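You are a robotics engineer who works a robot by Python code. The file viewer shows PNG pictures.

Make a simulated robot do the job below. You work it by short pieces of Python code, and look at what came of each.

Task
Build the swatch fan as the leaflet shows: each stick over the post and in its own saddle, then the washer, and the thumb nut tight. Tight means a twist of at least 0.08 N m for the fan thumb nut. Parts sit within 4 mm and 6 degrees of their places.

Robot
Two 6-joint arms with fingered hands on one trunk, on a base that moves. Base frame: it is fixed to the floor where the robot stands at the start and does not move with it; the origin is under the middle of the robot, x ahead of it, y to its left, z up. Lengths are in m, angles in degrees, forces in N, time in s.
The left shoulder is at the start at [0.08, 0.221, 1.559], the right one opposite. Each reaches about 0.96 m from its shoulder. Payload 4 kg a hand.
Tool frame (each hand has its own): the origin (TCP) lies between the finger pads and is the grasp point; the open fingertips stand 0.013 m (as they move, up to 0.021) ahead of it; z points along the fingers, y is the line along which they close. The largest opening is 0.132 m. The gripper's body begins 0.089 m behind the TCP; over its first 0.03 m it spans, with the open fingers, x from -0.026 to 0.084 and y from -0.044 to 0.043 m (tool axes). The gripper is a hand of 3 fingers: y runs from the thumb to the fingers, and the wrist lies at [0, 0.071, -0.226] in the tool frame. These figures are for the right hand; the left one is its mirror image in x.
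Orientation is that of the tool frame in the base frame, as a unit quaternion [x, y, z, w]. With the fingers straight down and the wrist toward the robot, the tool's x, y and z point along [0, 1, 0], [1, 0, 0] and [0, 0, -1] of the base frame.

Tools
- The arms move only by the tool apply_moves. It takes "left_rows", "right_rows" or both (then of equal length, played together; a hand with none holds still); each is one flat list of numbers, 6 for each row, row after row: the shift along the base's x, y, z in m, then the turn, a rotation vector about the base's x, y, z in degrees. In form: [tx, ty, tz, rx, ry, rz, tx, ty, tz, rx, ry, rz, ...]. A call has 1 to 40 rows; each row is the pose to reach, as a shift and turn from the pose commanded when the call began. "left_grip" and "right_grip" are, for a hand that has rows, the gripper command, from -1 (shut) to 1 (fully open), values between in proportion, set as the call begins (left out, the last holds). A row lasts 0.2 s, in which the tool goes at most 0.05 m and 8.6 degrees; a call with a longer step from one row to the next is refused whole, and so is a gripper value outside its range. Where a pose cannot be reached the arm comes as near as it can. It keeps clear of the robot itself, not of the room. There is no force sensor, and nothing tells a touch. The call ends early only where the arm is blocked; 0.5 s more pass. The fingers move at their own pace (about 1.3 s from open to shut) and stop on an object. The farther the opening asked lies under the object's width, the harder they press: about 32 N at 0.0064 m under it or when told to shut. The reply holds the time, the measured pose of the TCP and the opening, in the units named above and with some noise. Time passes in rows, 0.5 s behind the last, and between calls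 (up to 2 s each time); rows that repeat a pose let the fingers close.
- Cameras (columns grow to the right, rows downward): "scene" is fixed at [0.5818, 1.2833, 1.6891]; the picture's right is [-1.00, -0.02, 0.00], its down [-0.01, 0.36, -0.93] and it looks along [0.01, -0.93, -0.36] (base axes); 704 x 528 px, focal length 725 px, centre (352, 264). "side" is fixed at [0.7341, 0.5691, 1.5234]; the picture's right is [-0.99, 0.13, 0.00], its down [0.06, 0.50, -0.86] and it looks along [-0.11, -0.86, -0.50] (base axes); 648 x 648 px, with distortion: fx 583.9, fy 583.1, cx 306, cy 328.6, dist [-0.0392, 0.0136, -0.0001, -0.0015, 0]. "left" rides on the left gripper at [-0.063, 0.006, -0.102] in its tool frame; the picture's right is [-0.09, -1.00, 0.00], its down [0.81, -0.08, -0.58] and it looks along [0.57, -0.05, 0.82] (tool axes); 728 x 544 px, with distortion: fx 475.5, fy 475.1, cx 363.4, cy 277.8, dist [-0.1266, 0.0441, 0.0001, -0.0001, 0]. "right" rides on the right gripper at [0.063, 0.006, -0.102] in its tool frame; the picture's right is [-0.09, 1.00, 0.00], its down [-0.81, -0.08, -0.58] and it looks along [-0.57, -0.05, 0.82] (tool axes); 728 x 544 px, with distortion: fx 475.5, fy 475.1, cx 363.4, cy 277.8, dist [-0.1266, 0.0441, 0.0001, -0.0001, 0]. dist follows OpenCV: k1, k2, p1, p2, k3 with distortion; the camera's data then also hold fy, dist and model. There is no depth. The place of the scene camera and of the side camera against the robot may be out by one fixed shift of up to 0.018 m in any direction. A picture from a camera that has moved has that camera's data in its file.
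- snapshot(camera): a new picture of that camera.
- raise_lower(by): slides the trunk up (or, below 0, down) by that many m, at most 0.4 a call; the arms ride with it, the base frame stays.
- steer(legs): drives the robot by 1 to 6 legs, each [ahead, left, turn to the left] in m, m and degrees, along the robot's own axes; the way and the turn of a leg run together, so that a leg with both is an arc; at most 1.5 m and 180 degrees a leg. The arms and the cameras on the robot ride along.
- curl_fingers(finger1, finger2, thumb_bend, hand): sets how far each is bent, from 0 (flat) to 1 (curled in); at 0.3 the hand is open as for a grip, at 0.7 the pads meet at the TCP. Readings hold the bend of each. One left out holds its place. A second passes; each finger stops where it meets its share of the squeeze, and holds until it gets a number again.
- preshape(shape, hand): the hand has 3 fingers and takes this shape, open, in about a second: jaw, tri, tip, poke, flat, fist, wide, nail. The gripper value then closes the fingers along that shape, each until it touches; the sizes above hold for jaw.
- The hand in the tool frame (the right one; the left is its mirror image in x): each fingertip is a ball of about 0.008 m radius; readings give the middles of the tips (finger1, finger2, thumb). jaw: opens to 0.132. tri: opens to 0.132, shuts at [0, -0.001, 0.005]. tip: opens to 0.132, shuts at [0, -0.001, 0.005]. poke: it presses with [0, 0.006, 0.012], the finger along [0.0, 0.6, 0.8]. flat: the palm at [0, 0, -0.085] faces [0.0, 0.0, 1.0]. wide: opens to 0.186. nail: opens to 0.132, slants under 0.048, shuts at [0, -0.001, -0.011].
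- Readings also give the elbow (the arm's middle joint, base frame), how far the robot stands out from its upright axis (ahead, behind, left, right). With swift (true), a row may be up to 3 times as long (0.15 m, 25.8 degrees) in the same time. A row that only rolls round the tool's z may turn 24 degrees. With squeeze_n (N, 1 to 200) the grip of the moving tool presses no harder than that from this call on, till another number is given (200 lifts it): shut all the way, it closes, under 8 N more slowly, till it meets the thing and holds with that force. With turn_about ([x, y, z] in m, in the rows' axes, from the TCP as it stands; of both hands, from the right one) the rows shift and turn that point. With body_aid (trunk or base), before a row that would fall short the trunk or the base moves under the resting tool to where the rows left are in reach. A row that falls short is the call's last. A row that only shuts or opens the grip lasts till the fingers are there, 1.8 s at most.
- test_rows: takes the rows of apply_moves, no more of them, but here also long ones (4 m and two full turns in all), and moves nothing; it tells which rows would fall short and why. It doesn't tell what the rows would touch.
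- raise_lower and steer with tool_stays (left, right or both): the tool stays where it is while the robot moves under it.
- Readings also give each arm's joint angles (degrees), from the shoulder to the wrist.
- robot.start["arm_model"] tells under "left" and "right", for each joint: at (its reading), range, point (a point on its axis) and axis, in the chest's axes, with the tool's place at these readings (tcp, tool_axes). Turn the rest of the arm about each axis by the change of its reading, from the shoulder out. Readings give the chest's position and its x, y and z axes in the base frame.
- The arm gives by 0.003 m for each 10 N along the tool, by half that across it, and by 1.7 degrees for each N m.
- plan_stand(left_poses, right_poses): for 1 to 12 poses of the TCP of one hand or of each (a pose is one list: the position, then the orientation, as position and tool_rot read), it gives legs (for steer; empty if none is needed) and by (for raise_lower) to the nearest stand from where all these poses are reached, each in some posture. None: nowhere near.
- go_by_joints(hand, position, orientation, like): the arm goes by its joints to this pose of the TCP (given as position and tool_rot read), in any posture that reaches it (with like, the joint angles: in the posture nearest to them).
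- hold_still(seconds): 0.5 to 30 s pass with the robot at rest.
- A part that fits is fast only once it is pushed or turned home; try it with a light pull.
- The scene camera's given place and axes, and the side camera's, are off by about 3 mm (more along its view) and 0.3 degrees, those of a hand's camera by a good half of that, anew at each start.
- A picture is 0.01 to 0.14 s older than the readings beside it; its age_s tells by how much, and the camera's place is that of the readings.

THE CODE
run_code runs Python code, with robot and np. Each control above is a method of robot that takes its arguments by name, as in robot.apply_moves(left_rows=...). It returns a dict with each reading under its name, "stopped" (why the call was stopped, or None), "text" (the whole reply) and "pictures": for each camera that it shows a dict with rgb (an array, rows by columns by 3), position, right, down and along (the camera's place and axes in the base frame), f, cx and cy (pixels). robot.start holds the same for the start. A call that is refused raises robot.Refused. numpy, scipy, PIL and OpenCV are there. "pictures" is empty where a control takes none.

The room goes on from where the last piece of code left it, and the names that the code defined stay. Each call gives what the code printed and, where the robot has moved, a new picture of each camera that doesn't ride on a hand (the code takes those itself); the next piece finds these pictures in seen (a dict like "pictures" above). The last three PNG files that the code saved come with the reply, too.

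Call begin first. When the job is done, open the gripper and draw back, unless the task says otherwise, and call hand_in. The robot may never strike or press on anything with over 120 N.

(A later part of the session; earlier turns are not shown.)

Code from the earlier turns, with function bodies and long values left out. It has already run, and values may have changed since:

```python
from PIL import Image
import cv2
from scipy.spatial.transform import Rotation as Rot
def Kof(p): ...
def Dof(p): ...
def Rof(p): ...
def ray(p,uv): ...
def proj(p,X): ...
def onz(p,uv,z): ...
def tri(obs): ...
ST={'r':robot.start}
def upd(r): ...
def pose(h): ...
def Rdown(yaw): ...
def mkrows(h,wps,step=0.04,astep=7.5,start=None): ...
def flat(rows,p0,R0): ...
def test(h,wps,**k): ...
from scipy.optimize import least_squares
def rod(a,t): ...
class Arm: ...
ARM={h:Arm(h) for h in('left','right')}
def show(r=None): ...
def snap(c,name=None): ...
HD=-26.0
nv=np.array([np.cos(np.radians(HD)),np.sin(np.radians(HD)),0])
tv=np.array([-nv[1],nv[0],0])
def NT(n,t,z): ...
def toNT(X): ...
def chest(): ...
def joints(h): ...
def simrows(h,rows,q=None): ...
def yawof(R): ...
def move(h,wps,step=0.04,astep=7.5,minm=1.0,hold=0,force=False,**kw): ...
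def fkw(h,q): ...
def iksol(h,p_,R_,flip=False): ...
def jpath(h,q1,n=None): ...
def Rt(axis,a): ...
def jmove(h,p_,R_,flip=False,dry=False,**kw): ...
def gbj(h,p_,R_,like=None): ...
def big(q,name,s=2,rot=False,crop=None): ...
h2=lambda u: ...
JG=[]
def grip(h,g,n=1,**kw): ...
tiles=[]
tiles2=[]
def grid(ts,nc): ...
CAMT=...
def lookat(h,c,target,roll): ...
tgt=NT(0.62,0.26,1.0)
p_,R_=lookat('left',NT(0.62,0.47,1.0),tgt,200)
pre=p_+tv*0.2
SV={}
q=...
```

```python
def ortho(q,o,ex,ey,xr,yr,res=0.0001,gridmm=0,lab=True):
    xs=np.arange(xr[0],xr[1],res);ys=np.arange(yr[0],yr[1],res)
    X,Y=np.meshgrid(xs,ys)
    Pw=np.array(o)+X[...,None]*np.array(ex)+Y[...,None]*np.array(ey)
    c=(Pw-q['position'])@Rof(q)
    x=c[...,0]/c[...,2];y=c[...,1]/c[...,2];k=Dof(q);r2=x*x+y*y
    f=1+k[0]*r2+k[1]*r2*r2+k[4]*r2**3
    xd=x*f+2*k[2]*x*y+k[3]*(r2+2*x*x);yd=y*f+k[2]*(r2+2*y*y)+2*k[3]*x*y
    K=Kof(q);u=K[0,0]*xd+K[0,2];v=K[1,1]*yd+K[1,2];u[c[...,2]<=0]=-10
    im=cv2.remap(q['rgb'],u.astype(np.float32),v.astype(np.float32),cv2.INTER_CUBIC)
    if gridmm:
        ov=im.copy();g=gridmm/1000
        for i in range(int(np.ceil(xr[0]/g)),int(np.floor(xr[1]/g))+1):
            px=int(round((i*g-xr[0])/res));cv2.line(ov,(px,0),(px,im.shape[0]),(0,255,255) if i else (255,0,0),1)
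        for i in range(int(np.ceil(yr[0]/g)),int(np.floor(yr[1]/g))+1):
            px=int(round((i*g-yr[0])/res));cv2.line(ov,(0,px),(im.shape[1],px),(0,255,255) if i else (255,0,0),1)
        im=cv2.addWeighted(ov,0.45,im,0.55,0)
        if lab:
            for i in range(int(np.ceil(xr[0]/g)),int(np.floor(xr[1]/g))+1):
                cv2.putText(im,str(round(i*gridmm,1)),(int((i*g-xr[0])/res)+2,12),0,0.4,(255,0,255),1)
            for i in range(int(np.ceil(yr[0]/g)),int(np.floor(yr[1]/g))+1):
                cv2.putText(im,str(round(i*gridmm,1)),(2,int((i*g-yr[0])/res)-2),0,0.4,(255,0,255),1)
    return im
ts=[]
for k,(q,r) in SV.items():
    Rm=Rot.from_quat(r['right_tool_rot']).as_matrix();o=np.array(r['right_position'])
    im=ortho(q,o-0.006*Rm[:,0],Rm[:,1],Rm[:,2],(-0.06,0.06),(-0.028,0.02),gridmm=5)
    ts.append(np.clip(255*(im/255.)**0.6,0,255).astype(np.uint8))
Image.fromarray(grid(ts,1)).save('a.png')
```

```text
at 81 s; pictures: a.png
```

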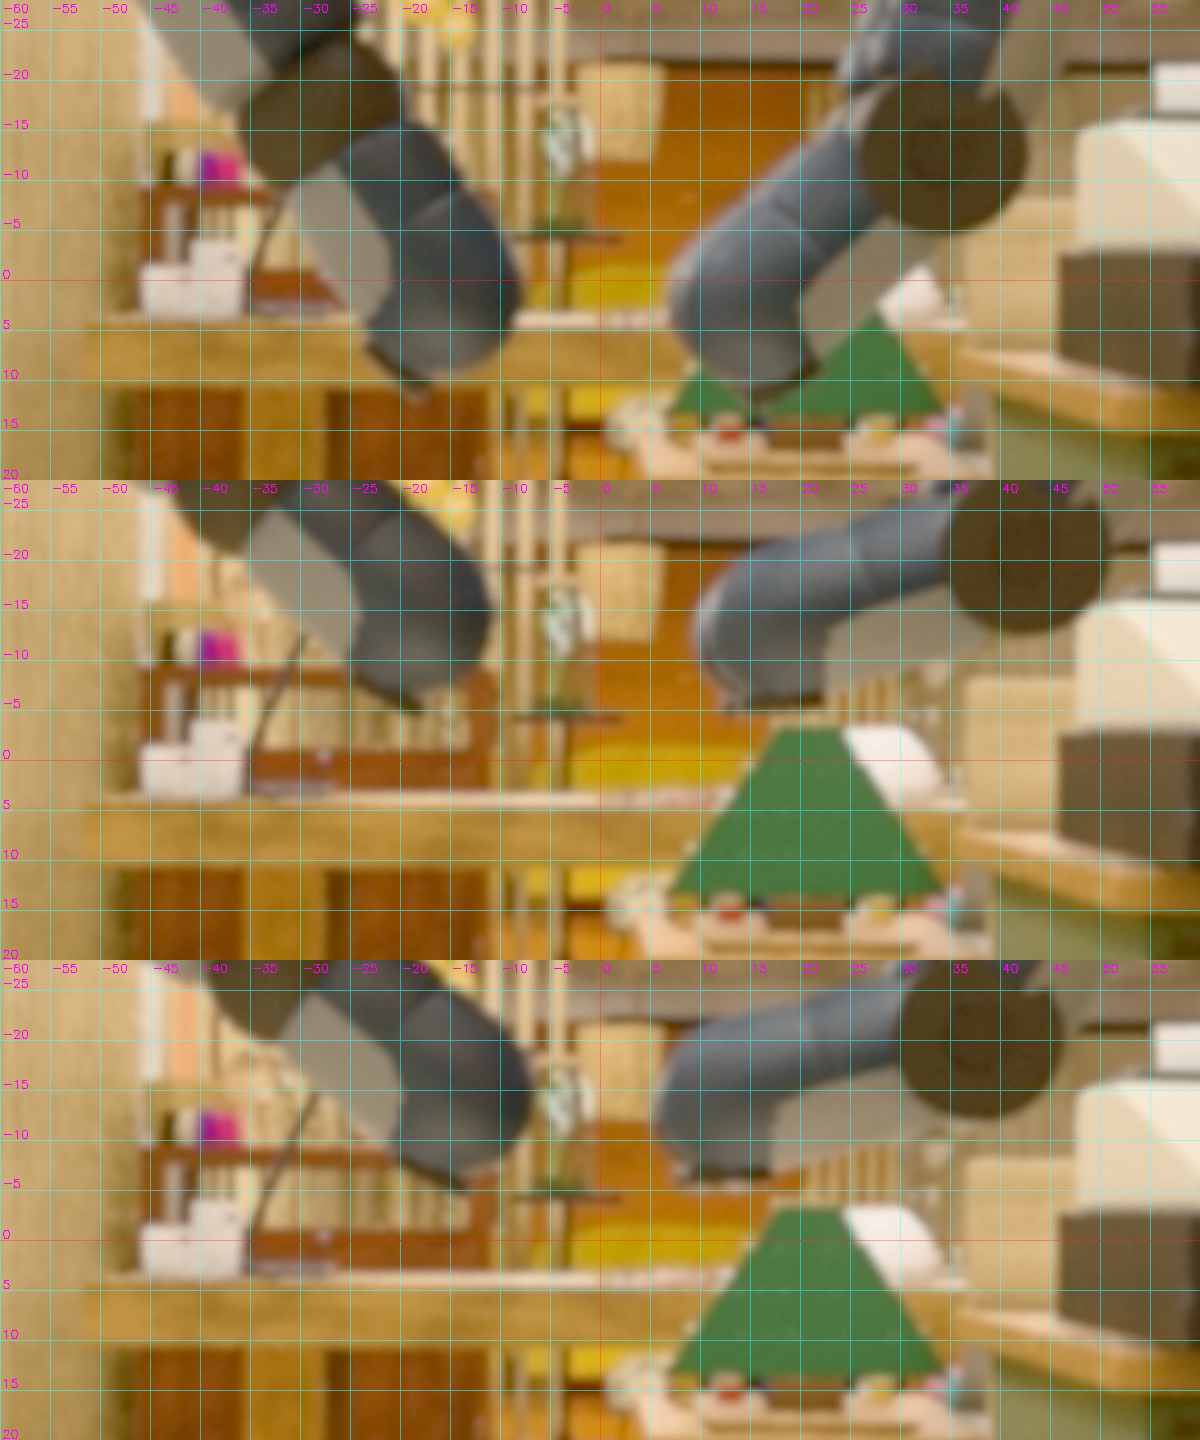

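```python
pL,RL=pose('left')
move('left',[(pL+tv*0.2,RL),(NT(0.45,0.72,0.98),Rt([0,0,1],25)*RL)])
print(joints('left'))
upd(robot.preshape(shape='jaw',hand='right'))
def shot(c='right'):
    r=robot.snapshot(camera=c);q=dict(r['pictures'][c])
    rr=r if (c+'_position') in r else ST['r']
    if c in('left','right'):
        q['tp']=np.array(rr[c+'_position']);q['tq']=np.array(rr[c+'_tool_rot']);q['tips']=np.array(rr[c+'_fingertips']);q['w']=rr[c+'_gripper_width']
    q['cam']=c
    return q
r=robot.snapshot(camera='right');print(r.keys())
for i in range(3):
    q=shot();print(q['position'],q['along'],q['tp'],q['age_s'])
for i in range(4):
    upd(robot.hold_still(seconds=0.5));q=shot();print(q['position'],q['along'],q['tp'],q['tq'],q['age_s'])
```

```text
[ 77.9  -6.7   0.   80.6  80.5 -92.2 121.6]
dict_keys(['stopped', 'text', 'taken', 'pictures'])
[ 0.6384 -0.0932  1.1022] [ 0.2889  0.4899 -0.8225] [ 0.6707 -0.0393  0.9999] 0.102
[ 0.6384 -0.0932  1.1022] [ 0.2889  0.4899 -0.8225] [ 0.6707 -0.0393  0.9999] 0.102
[ 0.6384 -0.0932  1.1022] [ 0.2889  0.4899 -0.8225] [ 0.6707 -0.0393  0.9999] 0.102
[ 0.6384 -0.0931  1.1022] [ 0.289   0.4898 -0.8225] [ 0.6707 -0.0393  0.9999] [-0.532  0.847  0.001 -0.006] 0.111
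[ 0.6384 -0.0931  1.1022] [ 0.2889  0.4898 -0.8225] [ 0.6707 -0.0393  0.9999] [-0.532  0.847  0.001 -0.006] 0.121
[ 0.6384 -0.0931  1.1022] [ 0.289   0.4898 -0.8225] [ 0.6707 -0.0393  0.9999] [-0.532  0.847  0.001 -0.006] 0.13
[ 0.6384 -0.0931  1.1022] [ 0.289   0.4898 -0.8225] [ 0.6707 -0.0393  0.9999] [-0.532  0.847  0.001 -0.006] 0.106
at 87 s; pictures: scene, side
```

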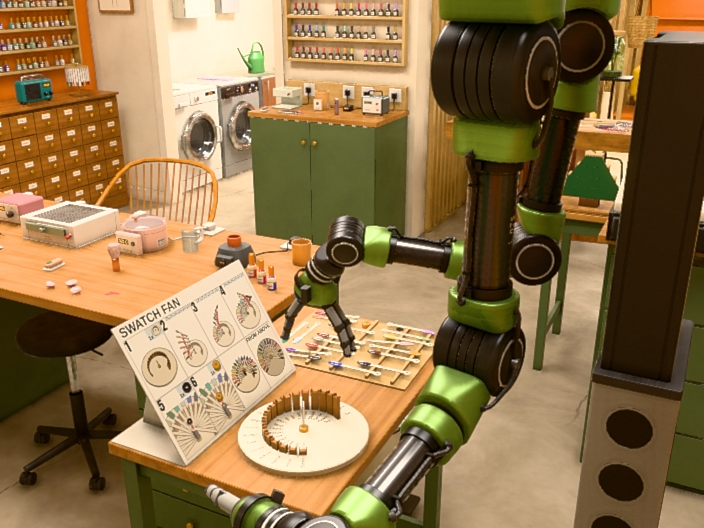

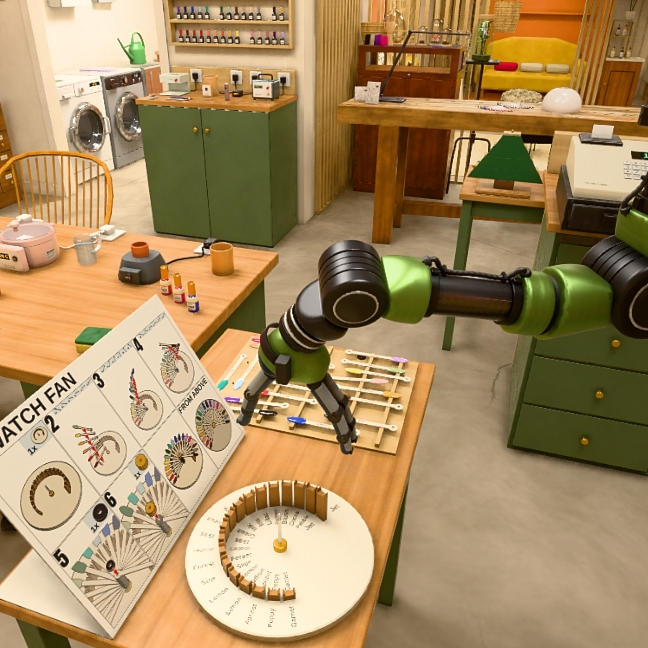

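```python
upd(robot.steer(legs=[[0.05,0.05,0]]))
print(ST['r']['robot x, y, heading'],toNT(pose('right')[0]))
def RY(y): return Rdown(y+HD)     # yaw in the table frame
def yawNT(R): return (yawof(R)-HD+180)%360-180
POST=NT(0.627,0.31,0.0)
def viewpose(y,back,z,side=0,tilt=0):
    R=RY(y);M=R.as_matrix();p_=POST+M[:,0]*back+M[:,1]*side;p_[2]=z
    return p_,Rt(M[:,1],tilt)*R
CV=[]
plan=[(180,0.03,0.95,0,0),(180,0.0,0.93,0.03,0),(150,0.04,0.94,-0.03,0),(120,0.02,0.925,0,0),(120,0.07,0.97,0.02,0),(90,0.03,0.93,0.0,0),(70,0.02,0.925,0.02,0)]
for v in plan:
    p_,R_=viewpose(*v);q=iksol('right',p_,R_);print(v,None if q is None else (np.round(q),round(ARM['right'].margin(q))))
```

```text
[0.321, 0.2591, -26.1] [0.6677 0.3079 0.9999]
(180, 0.03, 0.95, 0, 0) (array([ -24.,   -8.,    0.,   99.,  -18.,  -55., -151.]), 21)
(180, 0.0, 0.93, 0.03, 0) (array([ -31.,   -9.,    0.,   97.,  -24.,  -54., -141.]), 31)
(150, 0.04, 0.94, -0.03, 0) (array([ -25.,   -4.,    0.,   94.,  -34.,  -68., -118.]), 47)
(120, 0.02, 0.925, 0, 0) (array([-34.,   1.,   0.,  85., -40., -90., -85.]), 25)
(120, 0.07, 0.97, 0.02, 0) (array([-38.,  -7.,   0., 101., -40., -98., -87.]), 17)
(90, 0.03, 0.93, 0.0, 0) (array([ -34.,    6.,    0.,   81.,  -34., -108.,  -61.]), 7)
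(70, 0.02, 0.925, 0.02, 0) (array([ -33.,   14.,    0.,   70.,  -25., -115.,  -41.]), 0)
at 89 s; pictures: scene, side
```

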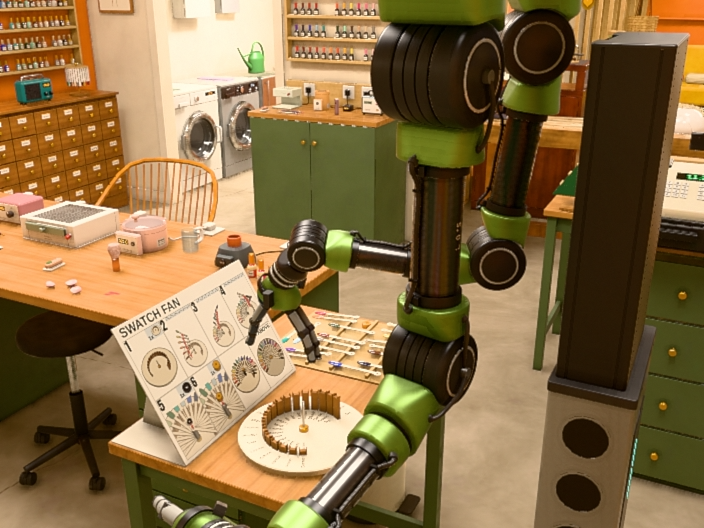

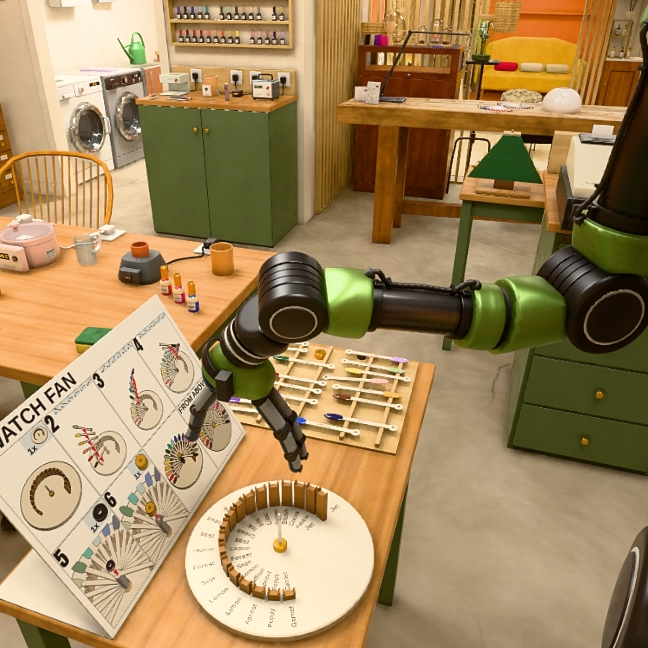

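```python
X,e=tri([(JG[0],h2((688,551))),(JG[1],h2((733,574)))]);print('post top',toNT(X),e)
X,e=tri([(JG[0],h2((693,433))),(JG[1],h2((733,447)))]);print('collar top',toNT(X),e)
for v in plan[:-1]:
    p_,R_=viewpose(*v);move('right',[(p_,R_)],hold=1);CV.append(shot())
big(CV[1],'a.png');big(CV[3],'b.png');big(CV[5],'c.png')
```

```text
post top [0.6264 0.309  0.8821] [array([-0.4, -1.1]), array([-0.5,  1.1])]
collar top [0.6264 0.3085 0.821 ] [array([-0.3, -0.9]), array([-0.5,  0.9])]
at 96 s; pictures: scene, side, a.png, b.png, c.png
```

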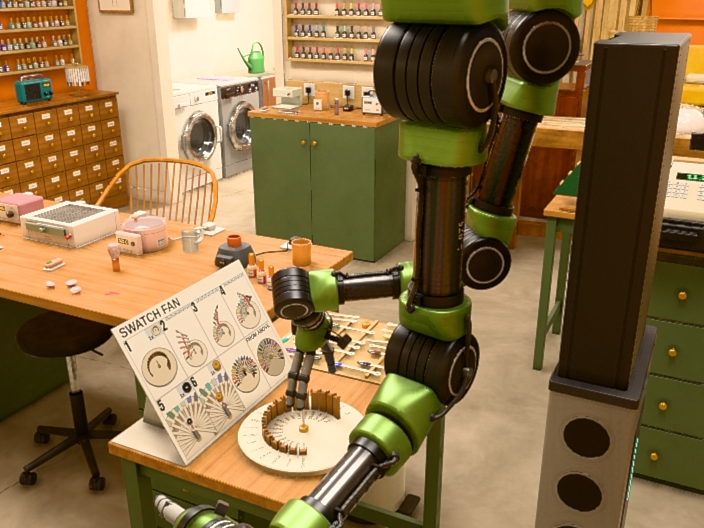

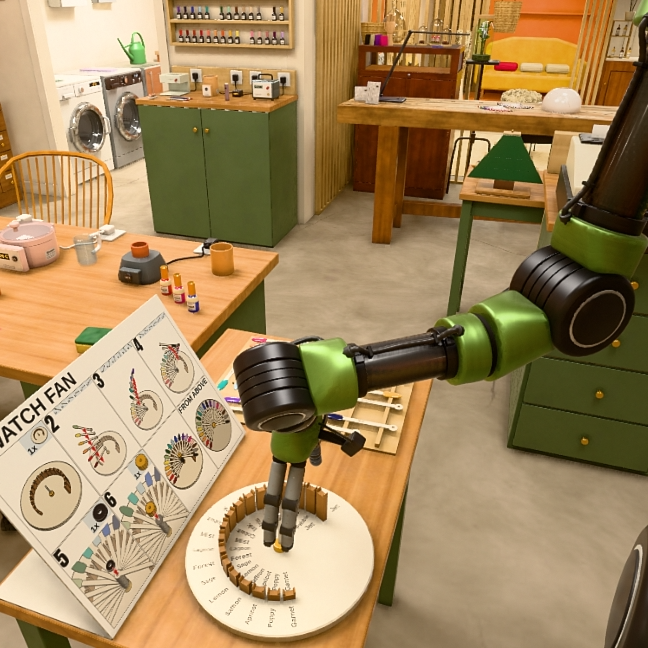

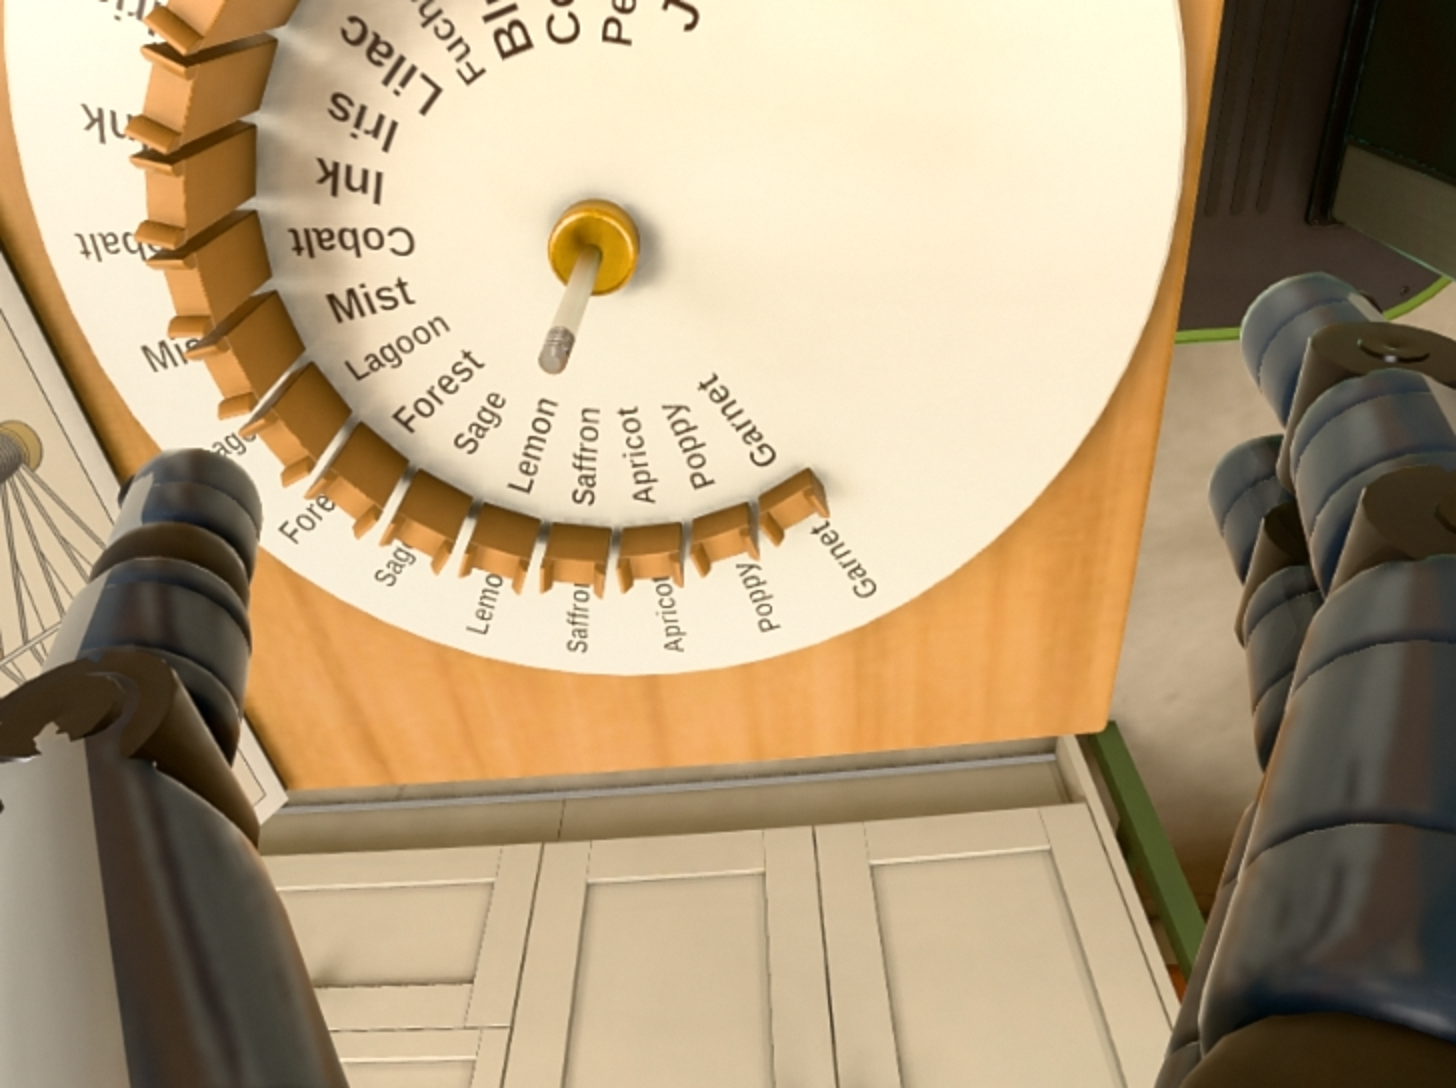

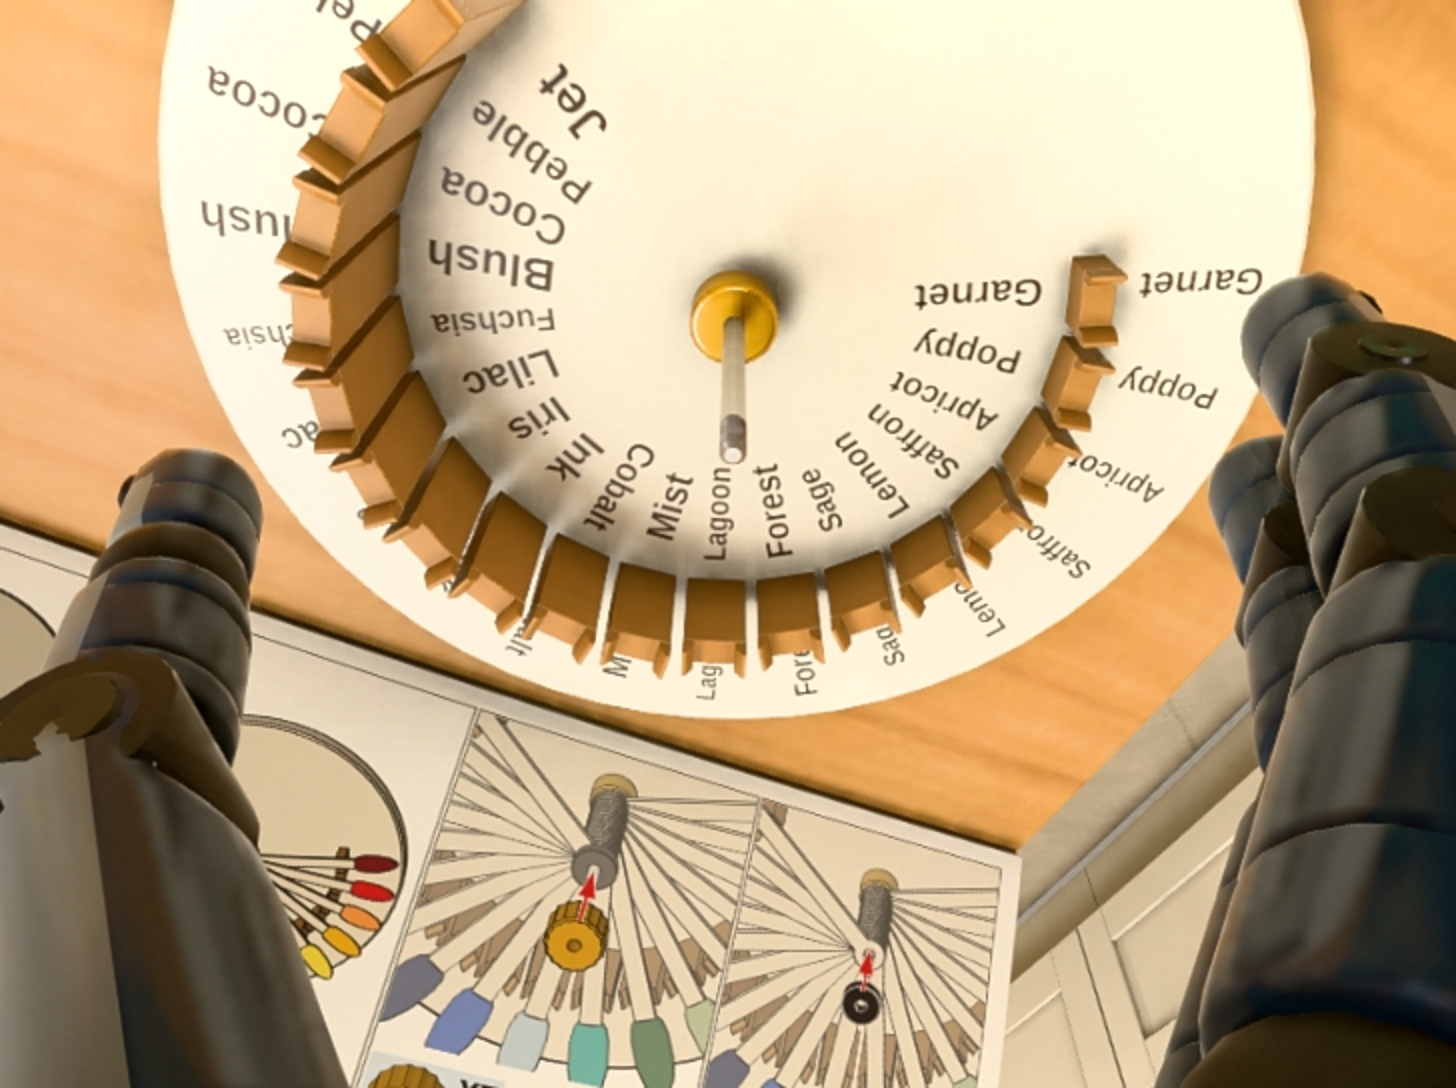

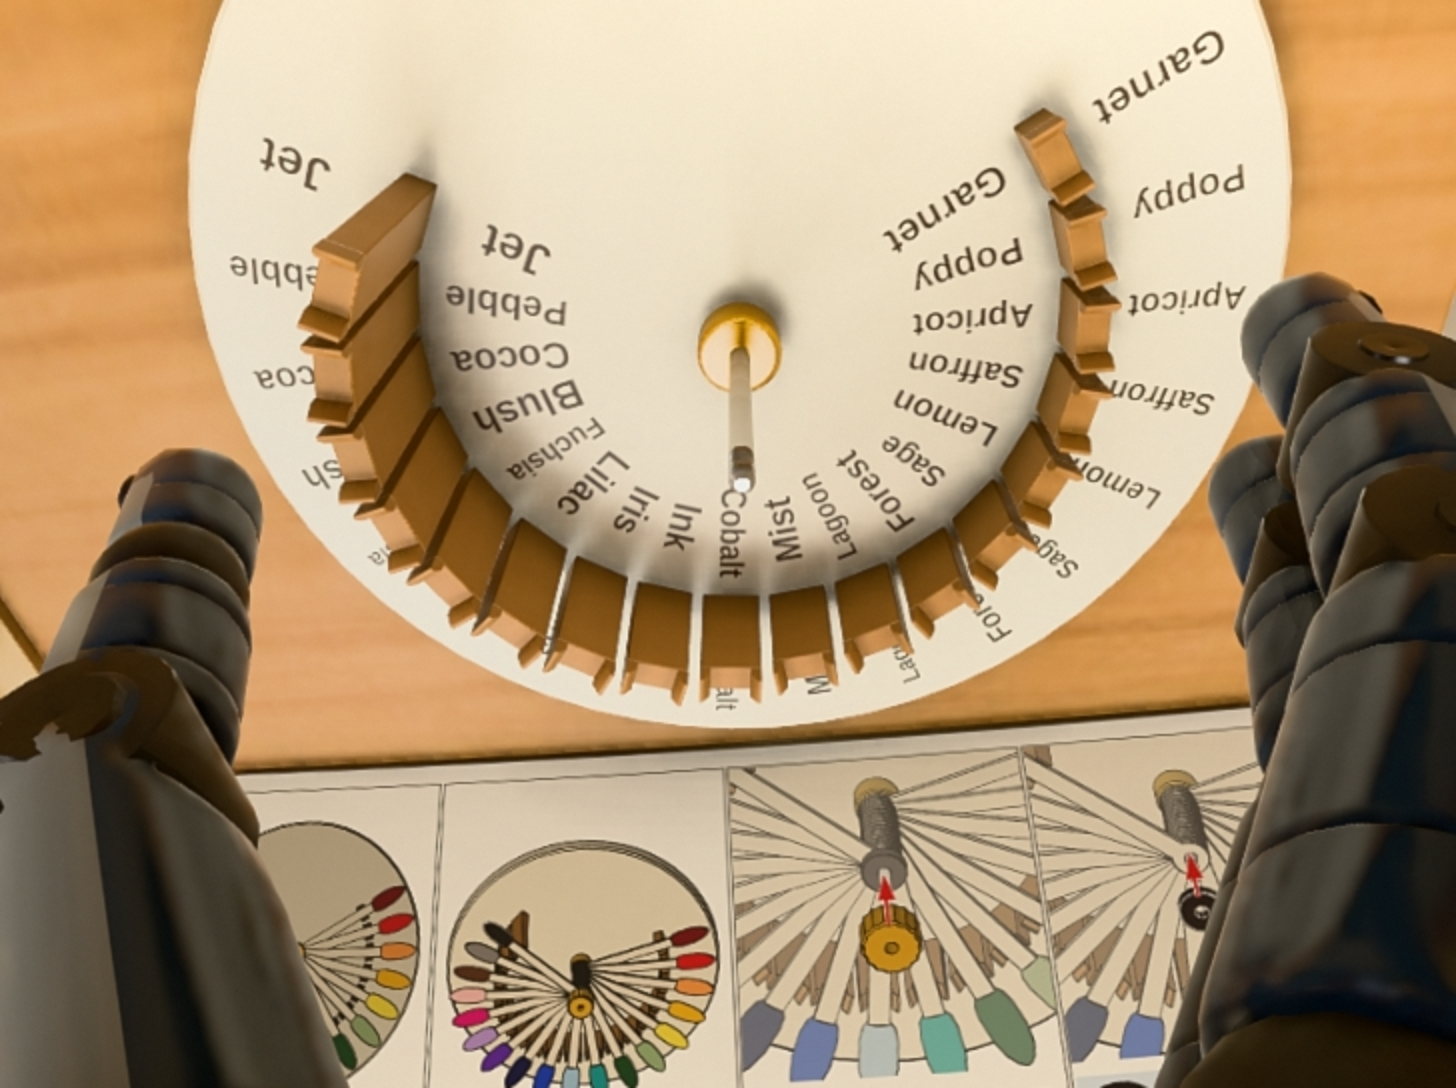

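```python
plan2=[(-30,0.02,0.92,0,0),(-60,0.02,0.93,0.0,0),(-90,0.0,0.93,0.02,0),(-90,0.0,0.95,0.0,20),(-130,0.03,0.94,-0.02,0)]
for v in plan2:
    p_,R_=viewpose(*v);q=iksol('right',p_,R_);print(v,R_.as_matrix()[:,2],None if q is None else (np.round(q),round(ARM['right'].margin(q))))
jmove('right',*viewpose(*plan2[0]),dry=True)
```

```text
(-30, 0.02, 0.92, 0, 0) [ 0.  0. -1.] (array([ -18.,   15.,    0.,   67.,   30., -109.,   51.]), 6)
(-60, 0.02, 0.93, 0.0, 0) [ 0.  0. -1.] (array([-14.,  10.,   0.,  76.,  39., -97.,  75.]), 18)
(-90, 0.0, 0.93, 0.02, 0) [ 0. -0. -1.] (array([-11.,   0.,   0.,  87.,  40., -81.,  96.]), 34)
(-90, 0.0, 0.95, 0.0, 20) [ 0.3074 -0.1499 -0.9397] (array([-17., -11.,   0.,  99.,  37., -63.,  90.]), 48)
(-130, 0.03, 0.94, -0.02, 0) [ 0. -0. -1.] (array([-16.,  -0.,   0.,  90.,  26., -57., 138.]), 34)
[ -18.   15.    0.   67.   30. -109.   51.]
[0.601  0.3171 0.93  ] [ 0.03  0.01 -1.  ] 59
[0.6057 0.3219 0.9272] [ 0.07  0.03 -1.  ] 55
[0.6104 0.3262 0.9248] [ 0.11  0.05 -0.99] 50
[0.6151 0.3298 0.9227] [ 0.14  0.05 -0.99] 45
[0.6198 0.3329 0.9209] [ 0.17  0.06 -0.98] 40
[0.6243 0.3354 0.9195] [ 0.19  0.06 -0.98] 35
[0.6286 0.3373 0.9182] [ 0.22  0.06 -0.97] 30
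[0.6326 0.3386 0.9171] [ 0.23  0.05 -0.97] 24
[0.6364 0.3394 0.9162] [ 0.25  0.05 -0.97] 19
[0.6397 0.3397 0.9154] [ 0.26  0.04 -0.96] 13
[0.6427 0.3396 0.9147] [ 0.27  0.03 -0.96] 8
[0.6452 0.3391 0.9142] [ 0.27  0.01 -0.96] 2
[0.6472 0.3383 0.9137] [ 0.26  0.   -0.96] -4
[0.6486 0.3372 0.9134] [ 0.26 -0.01 -0.97] -9
[0.6495 0.3359 0.9131] [ 0.24 -0.02 -0.97] -15
[0.6499 0.3346 0.9131] [ 0.23 -0.03 -0.97] -20
[0.6496 0.3332 0.9132] [ 0.2  -0.03 -0.98] -26
[0.6488 0.3318 0.9135] [ 0.18 -0.04 -0.98] -31
[0.6475 0.3305 0.9141] [ 0.15 -0.04 -0.99] -36
[0.6456 0.3293 0.915 ] [ 0.12 -0.03 -0.99] -41
[0.6432 0.3284 0.9162] [ 0.08 -0.03 -1.  ] -46
[0.6403 0.3277 0.9179] [ 0.04 -0.02 -1.  ] -51
[0.637  0.3273 0.92  ] [ 0. -0. -1.] -56
at 96 s; pictures: none, as the robot has not moved
```

```python
def G(w): return w/0.132*2-1
grip('right',G(0.03))
jmove('right',*viewpose(*plan2[0]));grip('right',1)
CV.append(shot())
for v in plan2[1:]:
    p_,R_=viewpose(*v);move('right',[(p_,R_)],hold=1);CV.append(shot())
ts=[ortho(q,NT(0.627,0.309,0.814),tv,nv,(-0.11,0.11),(-0.11,0.11),res=0.0005) for q in CV]
Image.fromarray(grid(ts,4)).save('a.png');big(CV[8],'b.png')
```

```text
off by [ 0.0007 -0.0013 -0.0029] 0.25676277215654203
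at 111 s; pictures: scene, side, a.png, b.png
```

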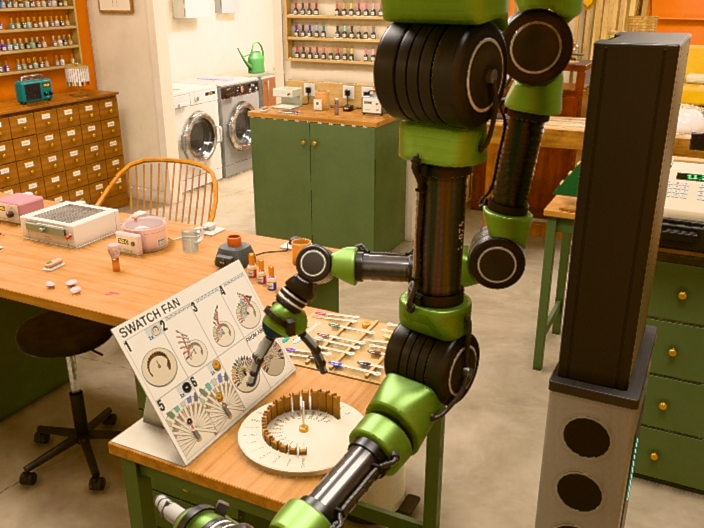

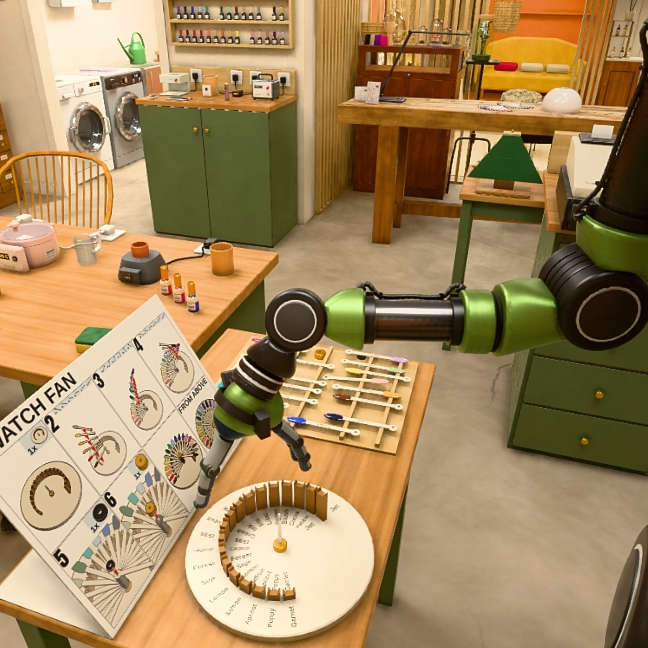

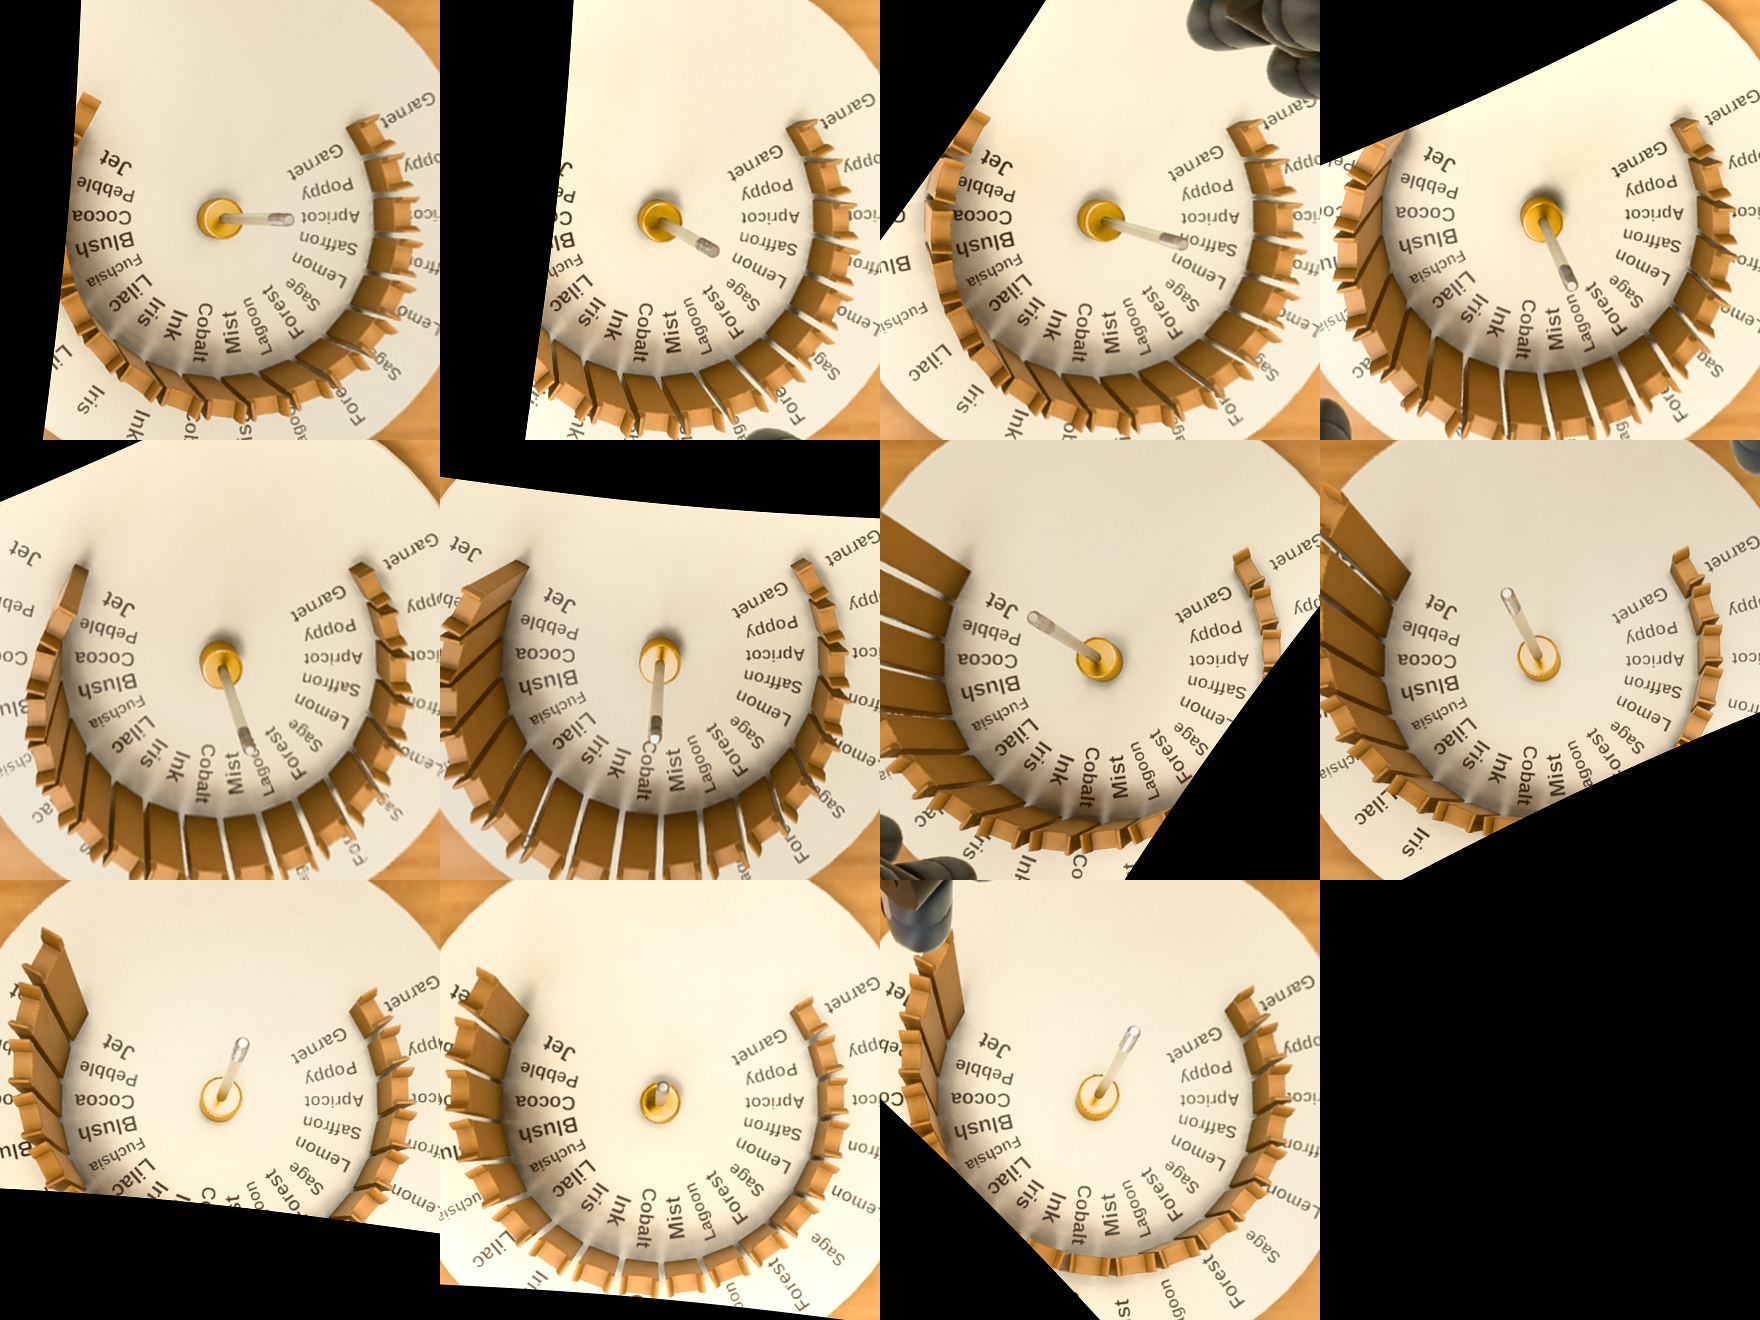

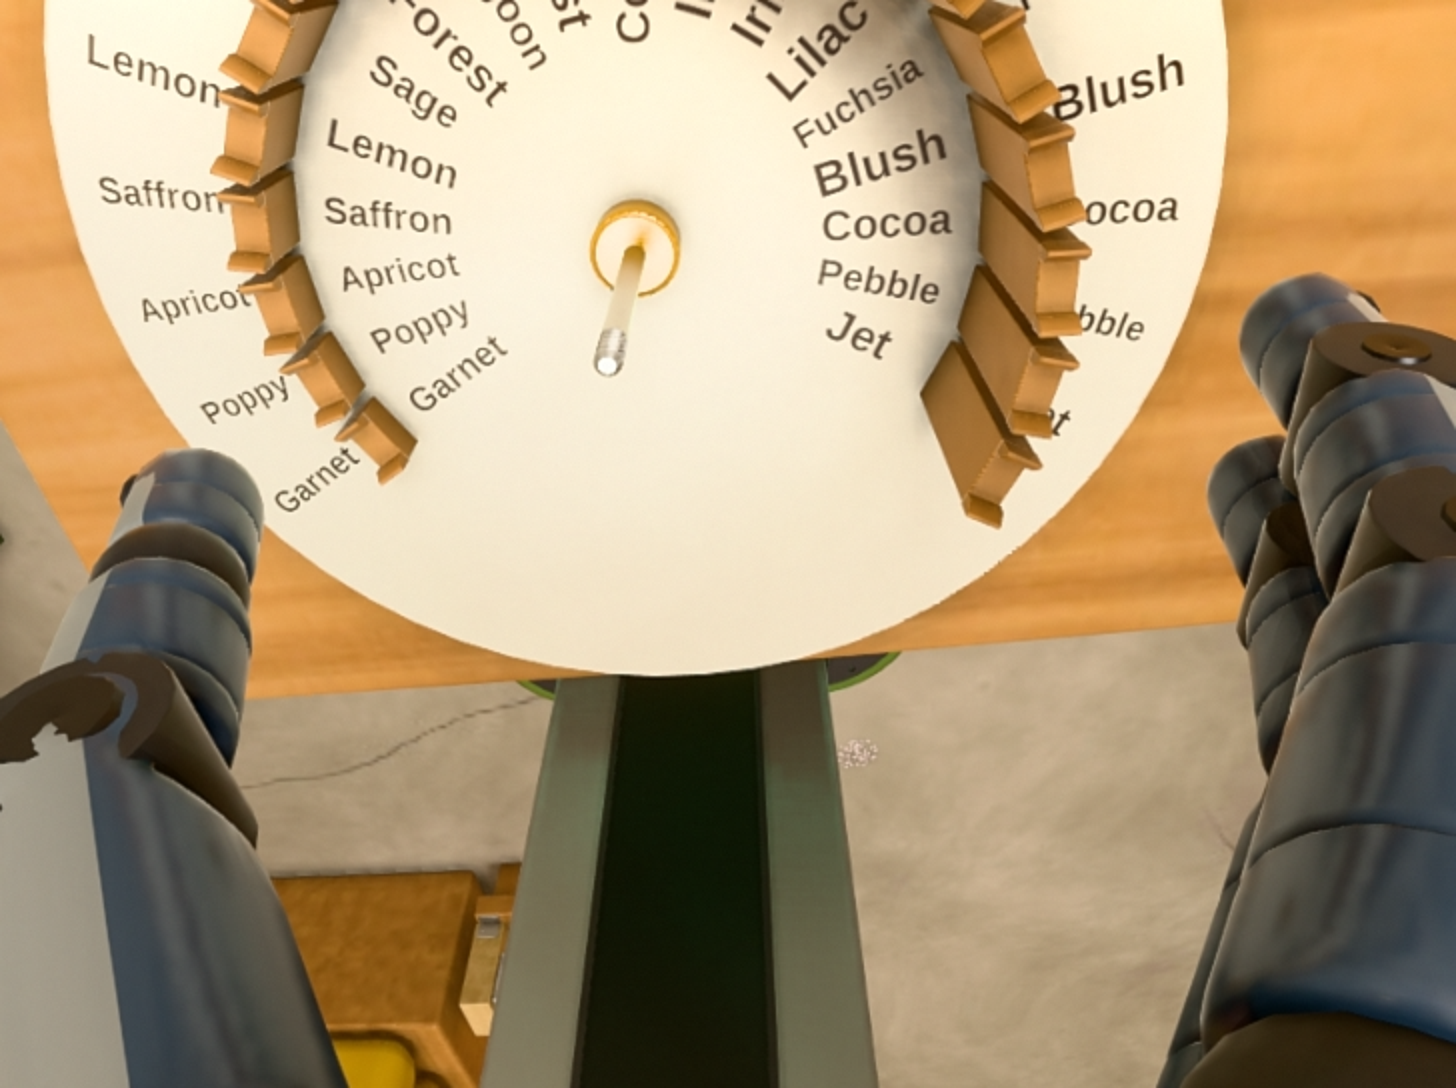

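```python
O0=NT(0.627,0.309,0.814);RES=0.0002;HW=0.135
def hp(im):
    g=cv2.cvtColor(im,cv2.COLOR_RGB2GRAY).astype(np.float32)
    g=np.log(g+20);return cv2.GaussianBlur(g,(0,0),1.5)-cv2.GaussianBlur(g,(0,0),9)
def discortho(q,o=None): return ortho(q,O0 if o is None else o,tv,nv,(-HW,HW),(-HW,HW),res=RES)
def subpix(c):
    iy,ix=np.unravel_index(np.argmax(c),c.shape)
    if iy in(0,c.shape[0]-1) or ix in(0,c.shape[1]-1): return None
    f=lambda a,b,d:0.5*(a-d)/(a-2*b+d)
    return ix+f(c[iy,ix-1],c[iy,ix],c[iy,ix+1]),iy+f(c[iy-1,ix],c[iy,ix],c[iy+1,ix]),c[iy,ix]
ANG0=np.array([118-13.5*i for i in range(18)])
PATCH=[(r_*np.cos(np.radians(a)),r_*np.sin(np.radians(a))) for a in ANG0 for r_ in(0.051,0.064,0.106,0.116)]
def matchdisc(refhp,q,o=None,S=14,H=28,thr=0.8):
    g=hp(discortho(q,o));out={}
    for j,(dn,dt) in enumerate(PATCH):
        cx=int(round((dt+HW)/RES));cy=int(round((dn+HW)/RES))
        T=refhp[cy-H:cy+H+1,cx-H:cx+H+1]
        if T.std()<0.02: continue
        W=g[cy-H-S:cy+H+S+1,cx-H-S:cx+H+S+1]
        s=subpix(cv2.matchTemplate(W,T,cv2.TM_CCOEFF_NORMED))
        if s is None or s[2]<thr: continue
        X=(O0 if o is None else o)+tv*((cx+s[0]-S)*RES-HW)+nv*((cy+s[1]-S)*RES-HW)
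        uv=proj(q,X)[0]
        if 25<uv[0]<703 and 25<uv[1]<520: out[j]=uv
    return out
VS=CV+JG
REF=hp(discortho(CV[9]))
M=[matchdisc(REF,q) for q in VS];print([len(m) for m in M])
ids=sorted({j for j in range(len(PATCH)) if sum(j in m for m in M)>=4});print(len(ids))
def corr(q,x,y=None):
    q2=dict(q);R=Rof(q);pos=q['position']+R@x[:3];R=R@Rot.from_rotvec(x[3:6]).as_matrix()
    if y is not None: pos=pos+y[:3];R=Rot.from_rotvec(y[3:]).as_matrix()@R
    q2['position']=pos;q2['right'],q2['down'],q2['along']=R.T;return q2
def resid(v,sp=0.0003,sr=0.0008):
    x=v[:6];z=v[6];Pn=v[7:7+2*len(ids)].reshape(-1,2);Y=v[7+2*len(ids):].reshape(-1,6);out=[]
    X=np.c_[Pn,np.full(len(ids),z)]
    for q,m,y in zip(VS,M,Y):
        k=[i for i,j in enumerate(ids) if j in m]
        out.append((proj(corr(q,x,y),X[k])-np.array([m[ids[i]] for i in k])).ravel()/0.15)
    out.append((Y[:,:3]/sp).ravel());out.append((Y[:,3:]/sr).ravel());out.append(x[:3]/0.003);out.append(x[3:]/0.005)
    return np.concatenate(out)
v0=np.r_[np.zeros(6),0.814,np.array([(O0+nv*PATCH[j][0]+tv*PATCH[j][1])[:2] for j in ids]).ravel(),np.zeros(6*len(VS))]
sol=least_squares(resid,v0,loss='soft_l1',x_scale=0.001)
v=sol.x;print('cam mm',v[:3]*1000,'deg',np.degrees(v[3:6]),'z',v[6])
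Y=v[7+2*len(ids):].reshape(-1,6);print(np.c_[Y[:,:3]*1000,np.degrees(Y[:,3:])].round(2))
rr=resid(v)[:-(6*len(VS)+6)]*0.15;print('rms px',rr.std(),np.median(np.abs(rr)))
```

```text
[16, 24, 25, 0, 45, 0, 36, 40, 34, 57, 46, 43, 22]
46
Traceback (most recent call last):
  File "code28", line 44, in <module>
    sol=least_squares(resid,v0,loss='soft_l1',x_scale=0.001)
  File "code28", line 40, in resid
    out.append((proj(corr(q,x,y),X[k])-np.array([m[ids[i]] for i in k])).ravel()/0.15)
                ~~~~^^^^^^^^^^^^^^^^^^
  File "code2", line 19, in proj
    return uv.reshape(-1,2)
           ^^^^^^^^^^
AttributeError: 'NoneType' object has no attribute 'reshape'
at 111 s; pictures: none, as the robot has not moved
```

```python
M=[matchdisc(REF,q,S=26) for q in VS];print([len(m) for m in M])
ids=sorted({j for j in range(len(PATCH)) if sum(j in m for m in M)>=4});print(len(ids))
v0=np.r_[np.zeros(6),0.814,np.array([(O0+nv*PATCH[j][0]+tv*PATCH[j][1])[:2] for j in ids]).ravel(),np.zeros(6*len(VS))]
sol=least_squares(resid,v0,loss='soft_l1',x_scale=0.001)
v=sol.x;print('cam mm',v[:3]*1000,'deg',np.degrees(v[3:6]),'z',v[6])
Y=v[7+2*len(ids):].reshape(-1,6);print(np.c_[Y[:,:3]*1000,np.degrees(Y[:,3:])].round(2))
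rr=resid(v)[:-(6*len(VS)+6)]*0.15;print('rms px',rr.std(),np.median(np.abs(rr)))
```

```text
[47, 38, 47, 47, 45, 48, 36, 40, 35, 57, 51, 45, 42]
49
cam mm [-0.5158  1.6121  0.9704] deg [-0.1713  0.0425  0.1803] z 0.8169631277496588
[[ 0.28  0.15 -0.2   0.04  0.02 -0.04]
 [-0.05 -0.25  1.39 -0.02  0.01  0.01]
 [-0.57  0.66  0.36  0.   -0.06  0.34]
 [ 0.11 -0.5   0.09 -0.07 -0.04  0.14]
 [-1.24  0.31 -0.16  0.07  0.   -0.  ]
 [ 0.24  0.   -0.45  0.01 -0.    0.05]
 [-1.18 -0.83 -2.16  0.   -0.01 -0.04]
 [ 0.71 -0.1   1.07  0.01  0.03 -0.05]
 [ 0.07  0.15 -0.04  0.01 -0.02 -0.08]
 [-0.14 -0.2   0.24 -0.02 -0.01 -0.03]
 [ 0.45  0.7  -0.01  0.05  0.01  0.02]
 [-0.5  -0.05 -0.18  0.01  0.1  -0.06]
 [ 0.24  0.01 -0.02 -0.05  0.    0.09]]
rms px 0.5200725929494346 0.029450103822966867
at 111 s; pictures: none, as the robot has not moved
```

```python
for it in range(2):
    x=v[:6];z=v[6];Pn=v[7:7+2*len(ids)].reshape(-1,2);Y=v[7+2*len(ids):].reshape(-1,6)
    for q,m,y in zip(VS,M,Y):
        for i,j in enumerate(ids):
            if j in m and np.linalg.norm(proj(corr(q,x,y),np.r_[Pn[i],z])[0]-m[j])>(1.0 if it==0 else 0.3): del m[j]
    sol=least_squares(lambda v:np.r_[resid(v,0.0007,0.0015),(v[7:7+2*len(ids)]-v0[7:7+2*len(ids)])/0.01],v,x_scale=0.001);v=sol.x
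print('cam mm',v[:3]*1000,'deg',np.degrees(v[3:6]),'z',v[6],[len(m) for m in M])
Y=v[7+2*len(ids):].reshape(-1,6);print(np.c_[Y[:,:3]*1000,np.degrees(Y[:,3:])].round(2))
rr=resid(v)[:-(6*len(VS)+6)]*0.15;print('rms px',rr.std())
HE={'right':v[:6].copy(),'left':np.zeros(6)};ZD=v[6]
VC=[corr(q,v[:6],y) for q,y in zip(VS,Y)]
obs=[(VC[1],h2((553,363))),(VC[3],h2((733,454))),(VC[5],h2((742,484))),(VC[8],h2((608,365)))]
PT,e=tri(obs);print(toNT(PT),e)
ts=[ortho(q,PT,tv,nv,(-0.006,0.006),(-0.006,0.006),res=0.00004,gridmm=2,lab=False) for q in VC[:12]]
Image.fromarray(grid(ts,4)).save('a.png')
```

```text
cam mm [-0.5935  1.4686  1.183 ] deg [-0.1746  0.056   0.1616] z 0.8167947133103347 [47, 38, 47, 47, 45, 48, 34, 40, 35, 57, 51, 44, 41]
[[ 0.49  0.13 -0.18  0.04  0.03 -0.07]
 [ 0.11 -0.26  1.43 -0.03  0.01 -0.02]
 [-0.54  0.77  0.34 -0.01 -0.09  0.3 ]
 [ 0.29 -0.48  0.08 -0.07 -0.05  0.12]
 [-1.09  0.32 -0.22  0.07 -0.02 -0.03]
 [ 0.48 -0.02 -0.44  0.01 -0.01  0.03]
 [-1.15 -0.85 -2.05 -0.03 -0.08 -0.07]
 [ 1.12 -0.34  1.    0.03  0.09 -0.09]
 [ 0.18  0.04 -0.01  0.01 -0.03 -0.11]
 [-0.17 -0.24  0.25 -0.02 -0.05 -0.06]
 [ 0.67  0.64  0.01  0.04  0.03 -0.01]
 [-0.37  0.1  -0.19 -0.02  0.08 -0.1 ]
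 [ 0.47  0.03 -0.01 -0.05  0.02  0.07]]
rms px 0.04709416240413543
[0.6266 0.3088 0.885 ] [array([-0.3, -0. ]), array([-0.2, -0.1]), array([-0.3, -0.2]), array([-0.5,  0.2])]
at 111 s; pictures: a.png
```

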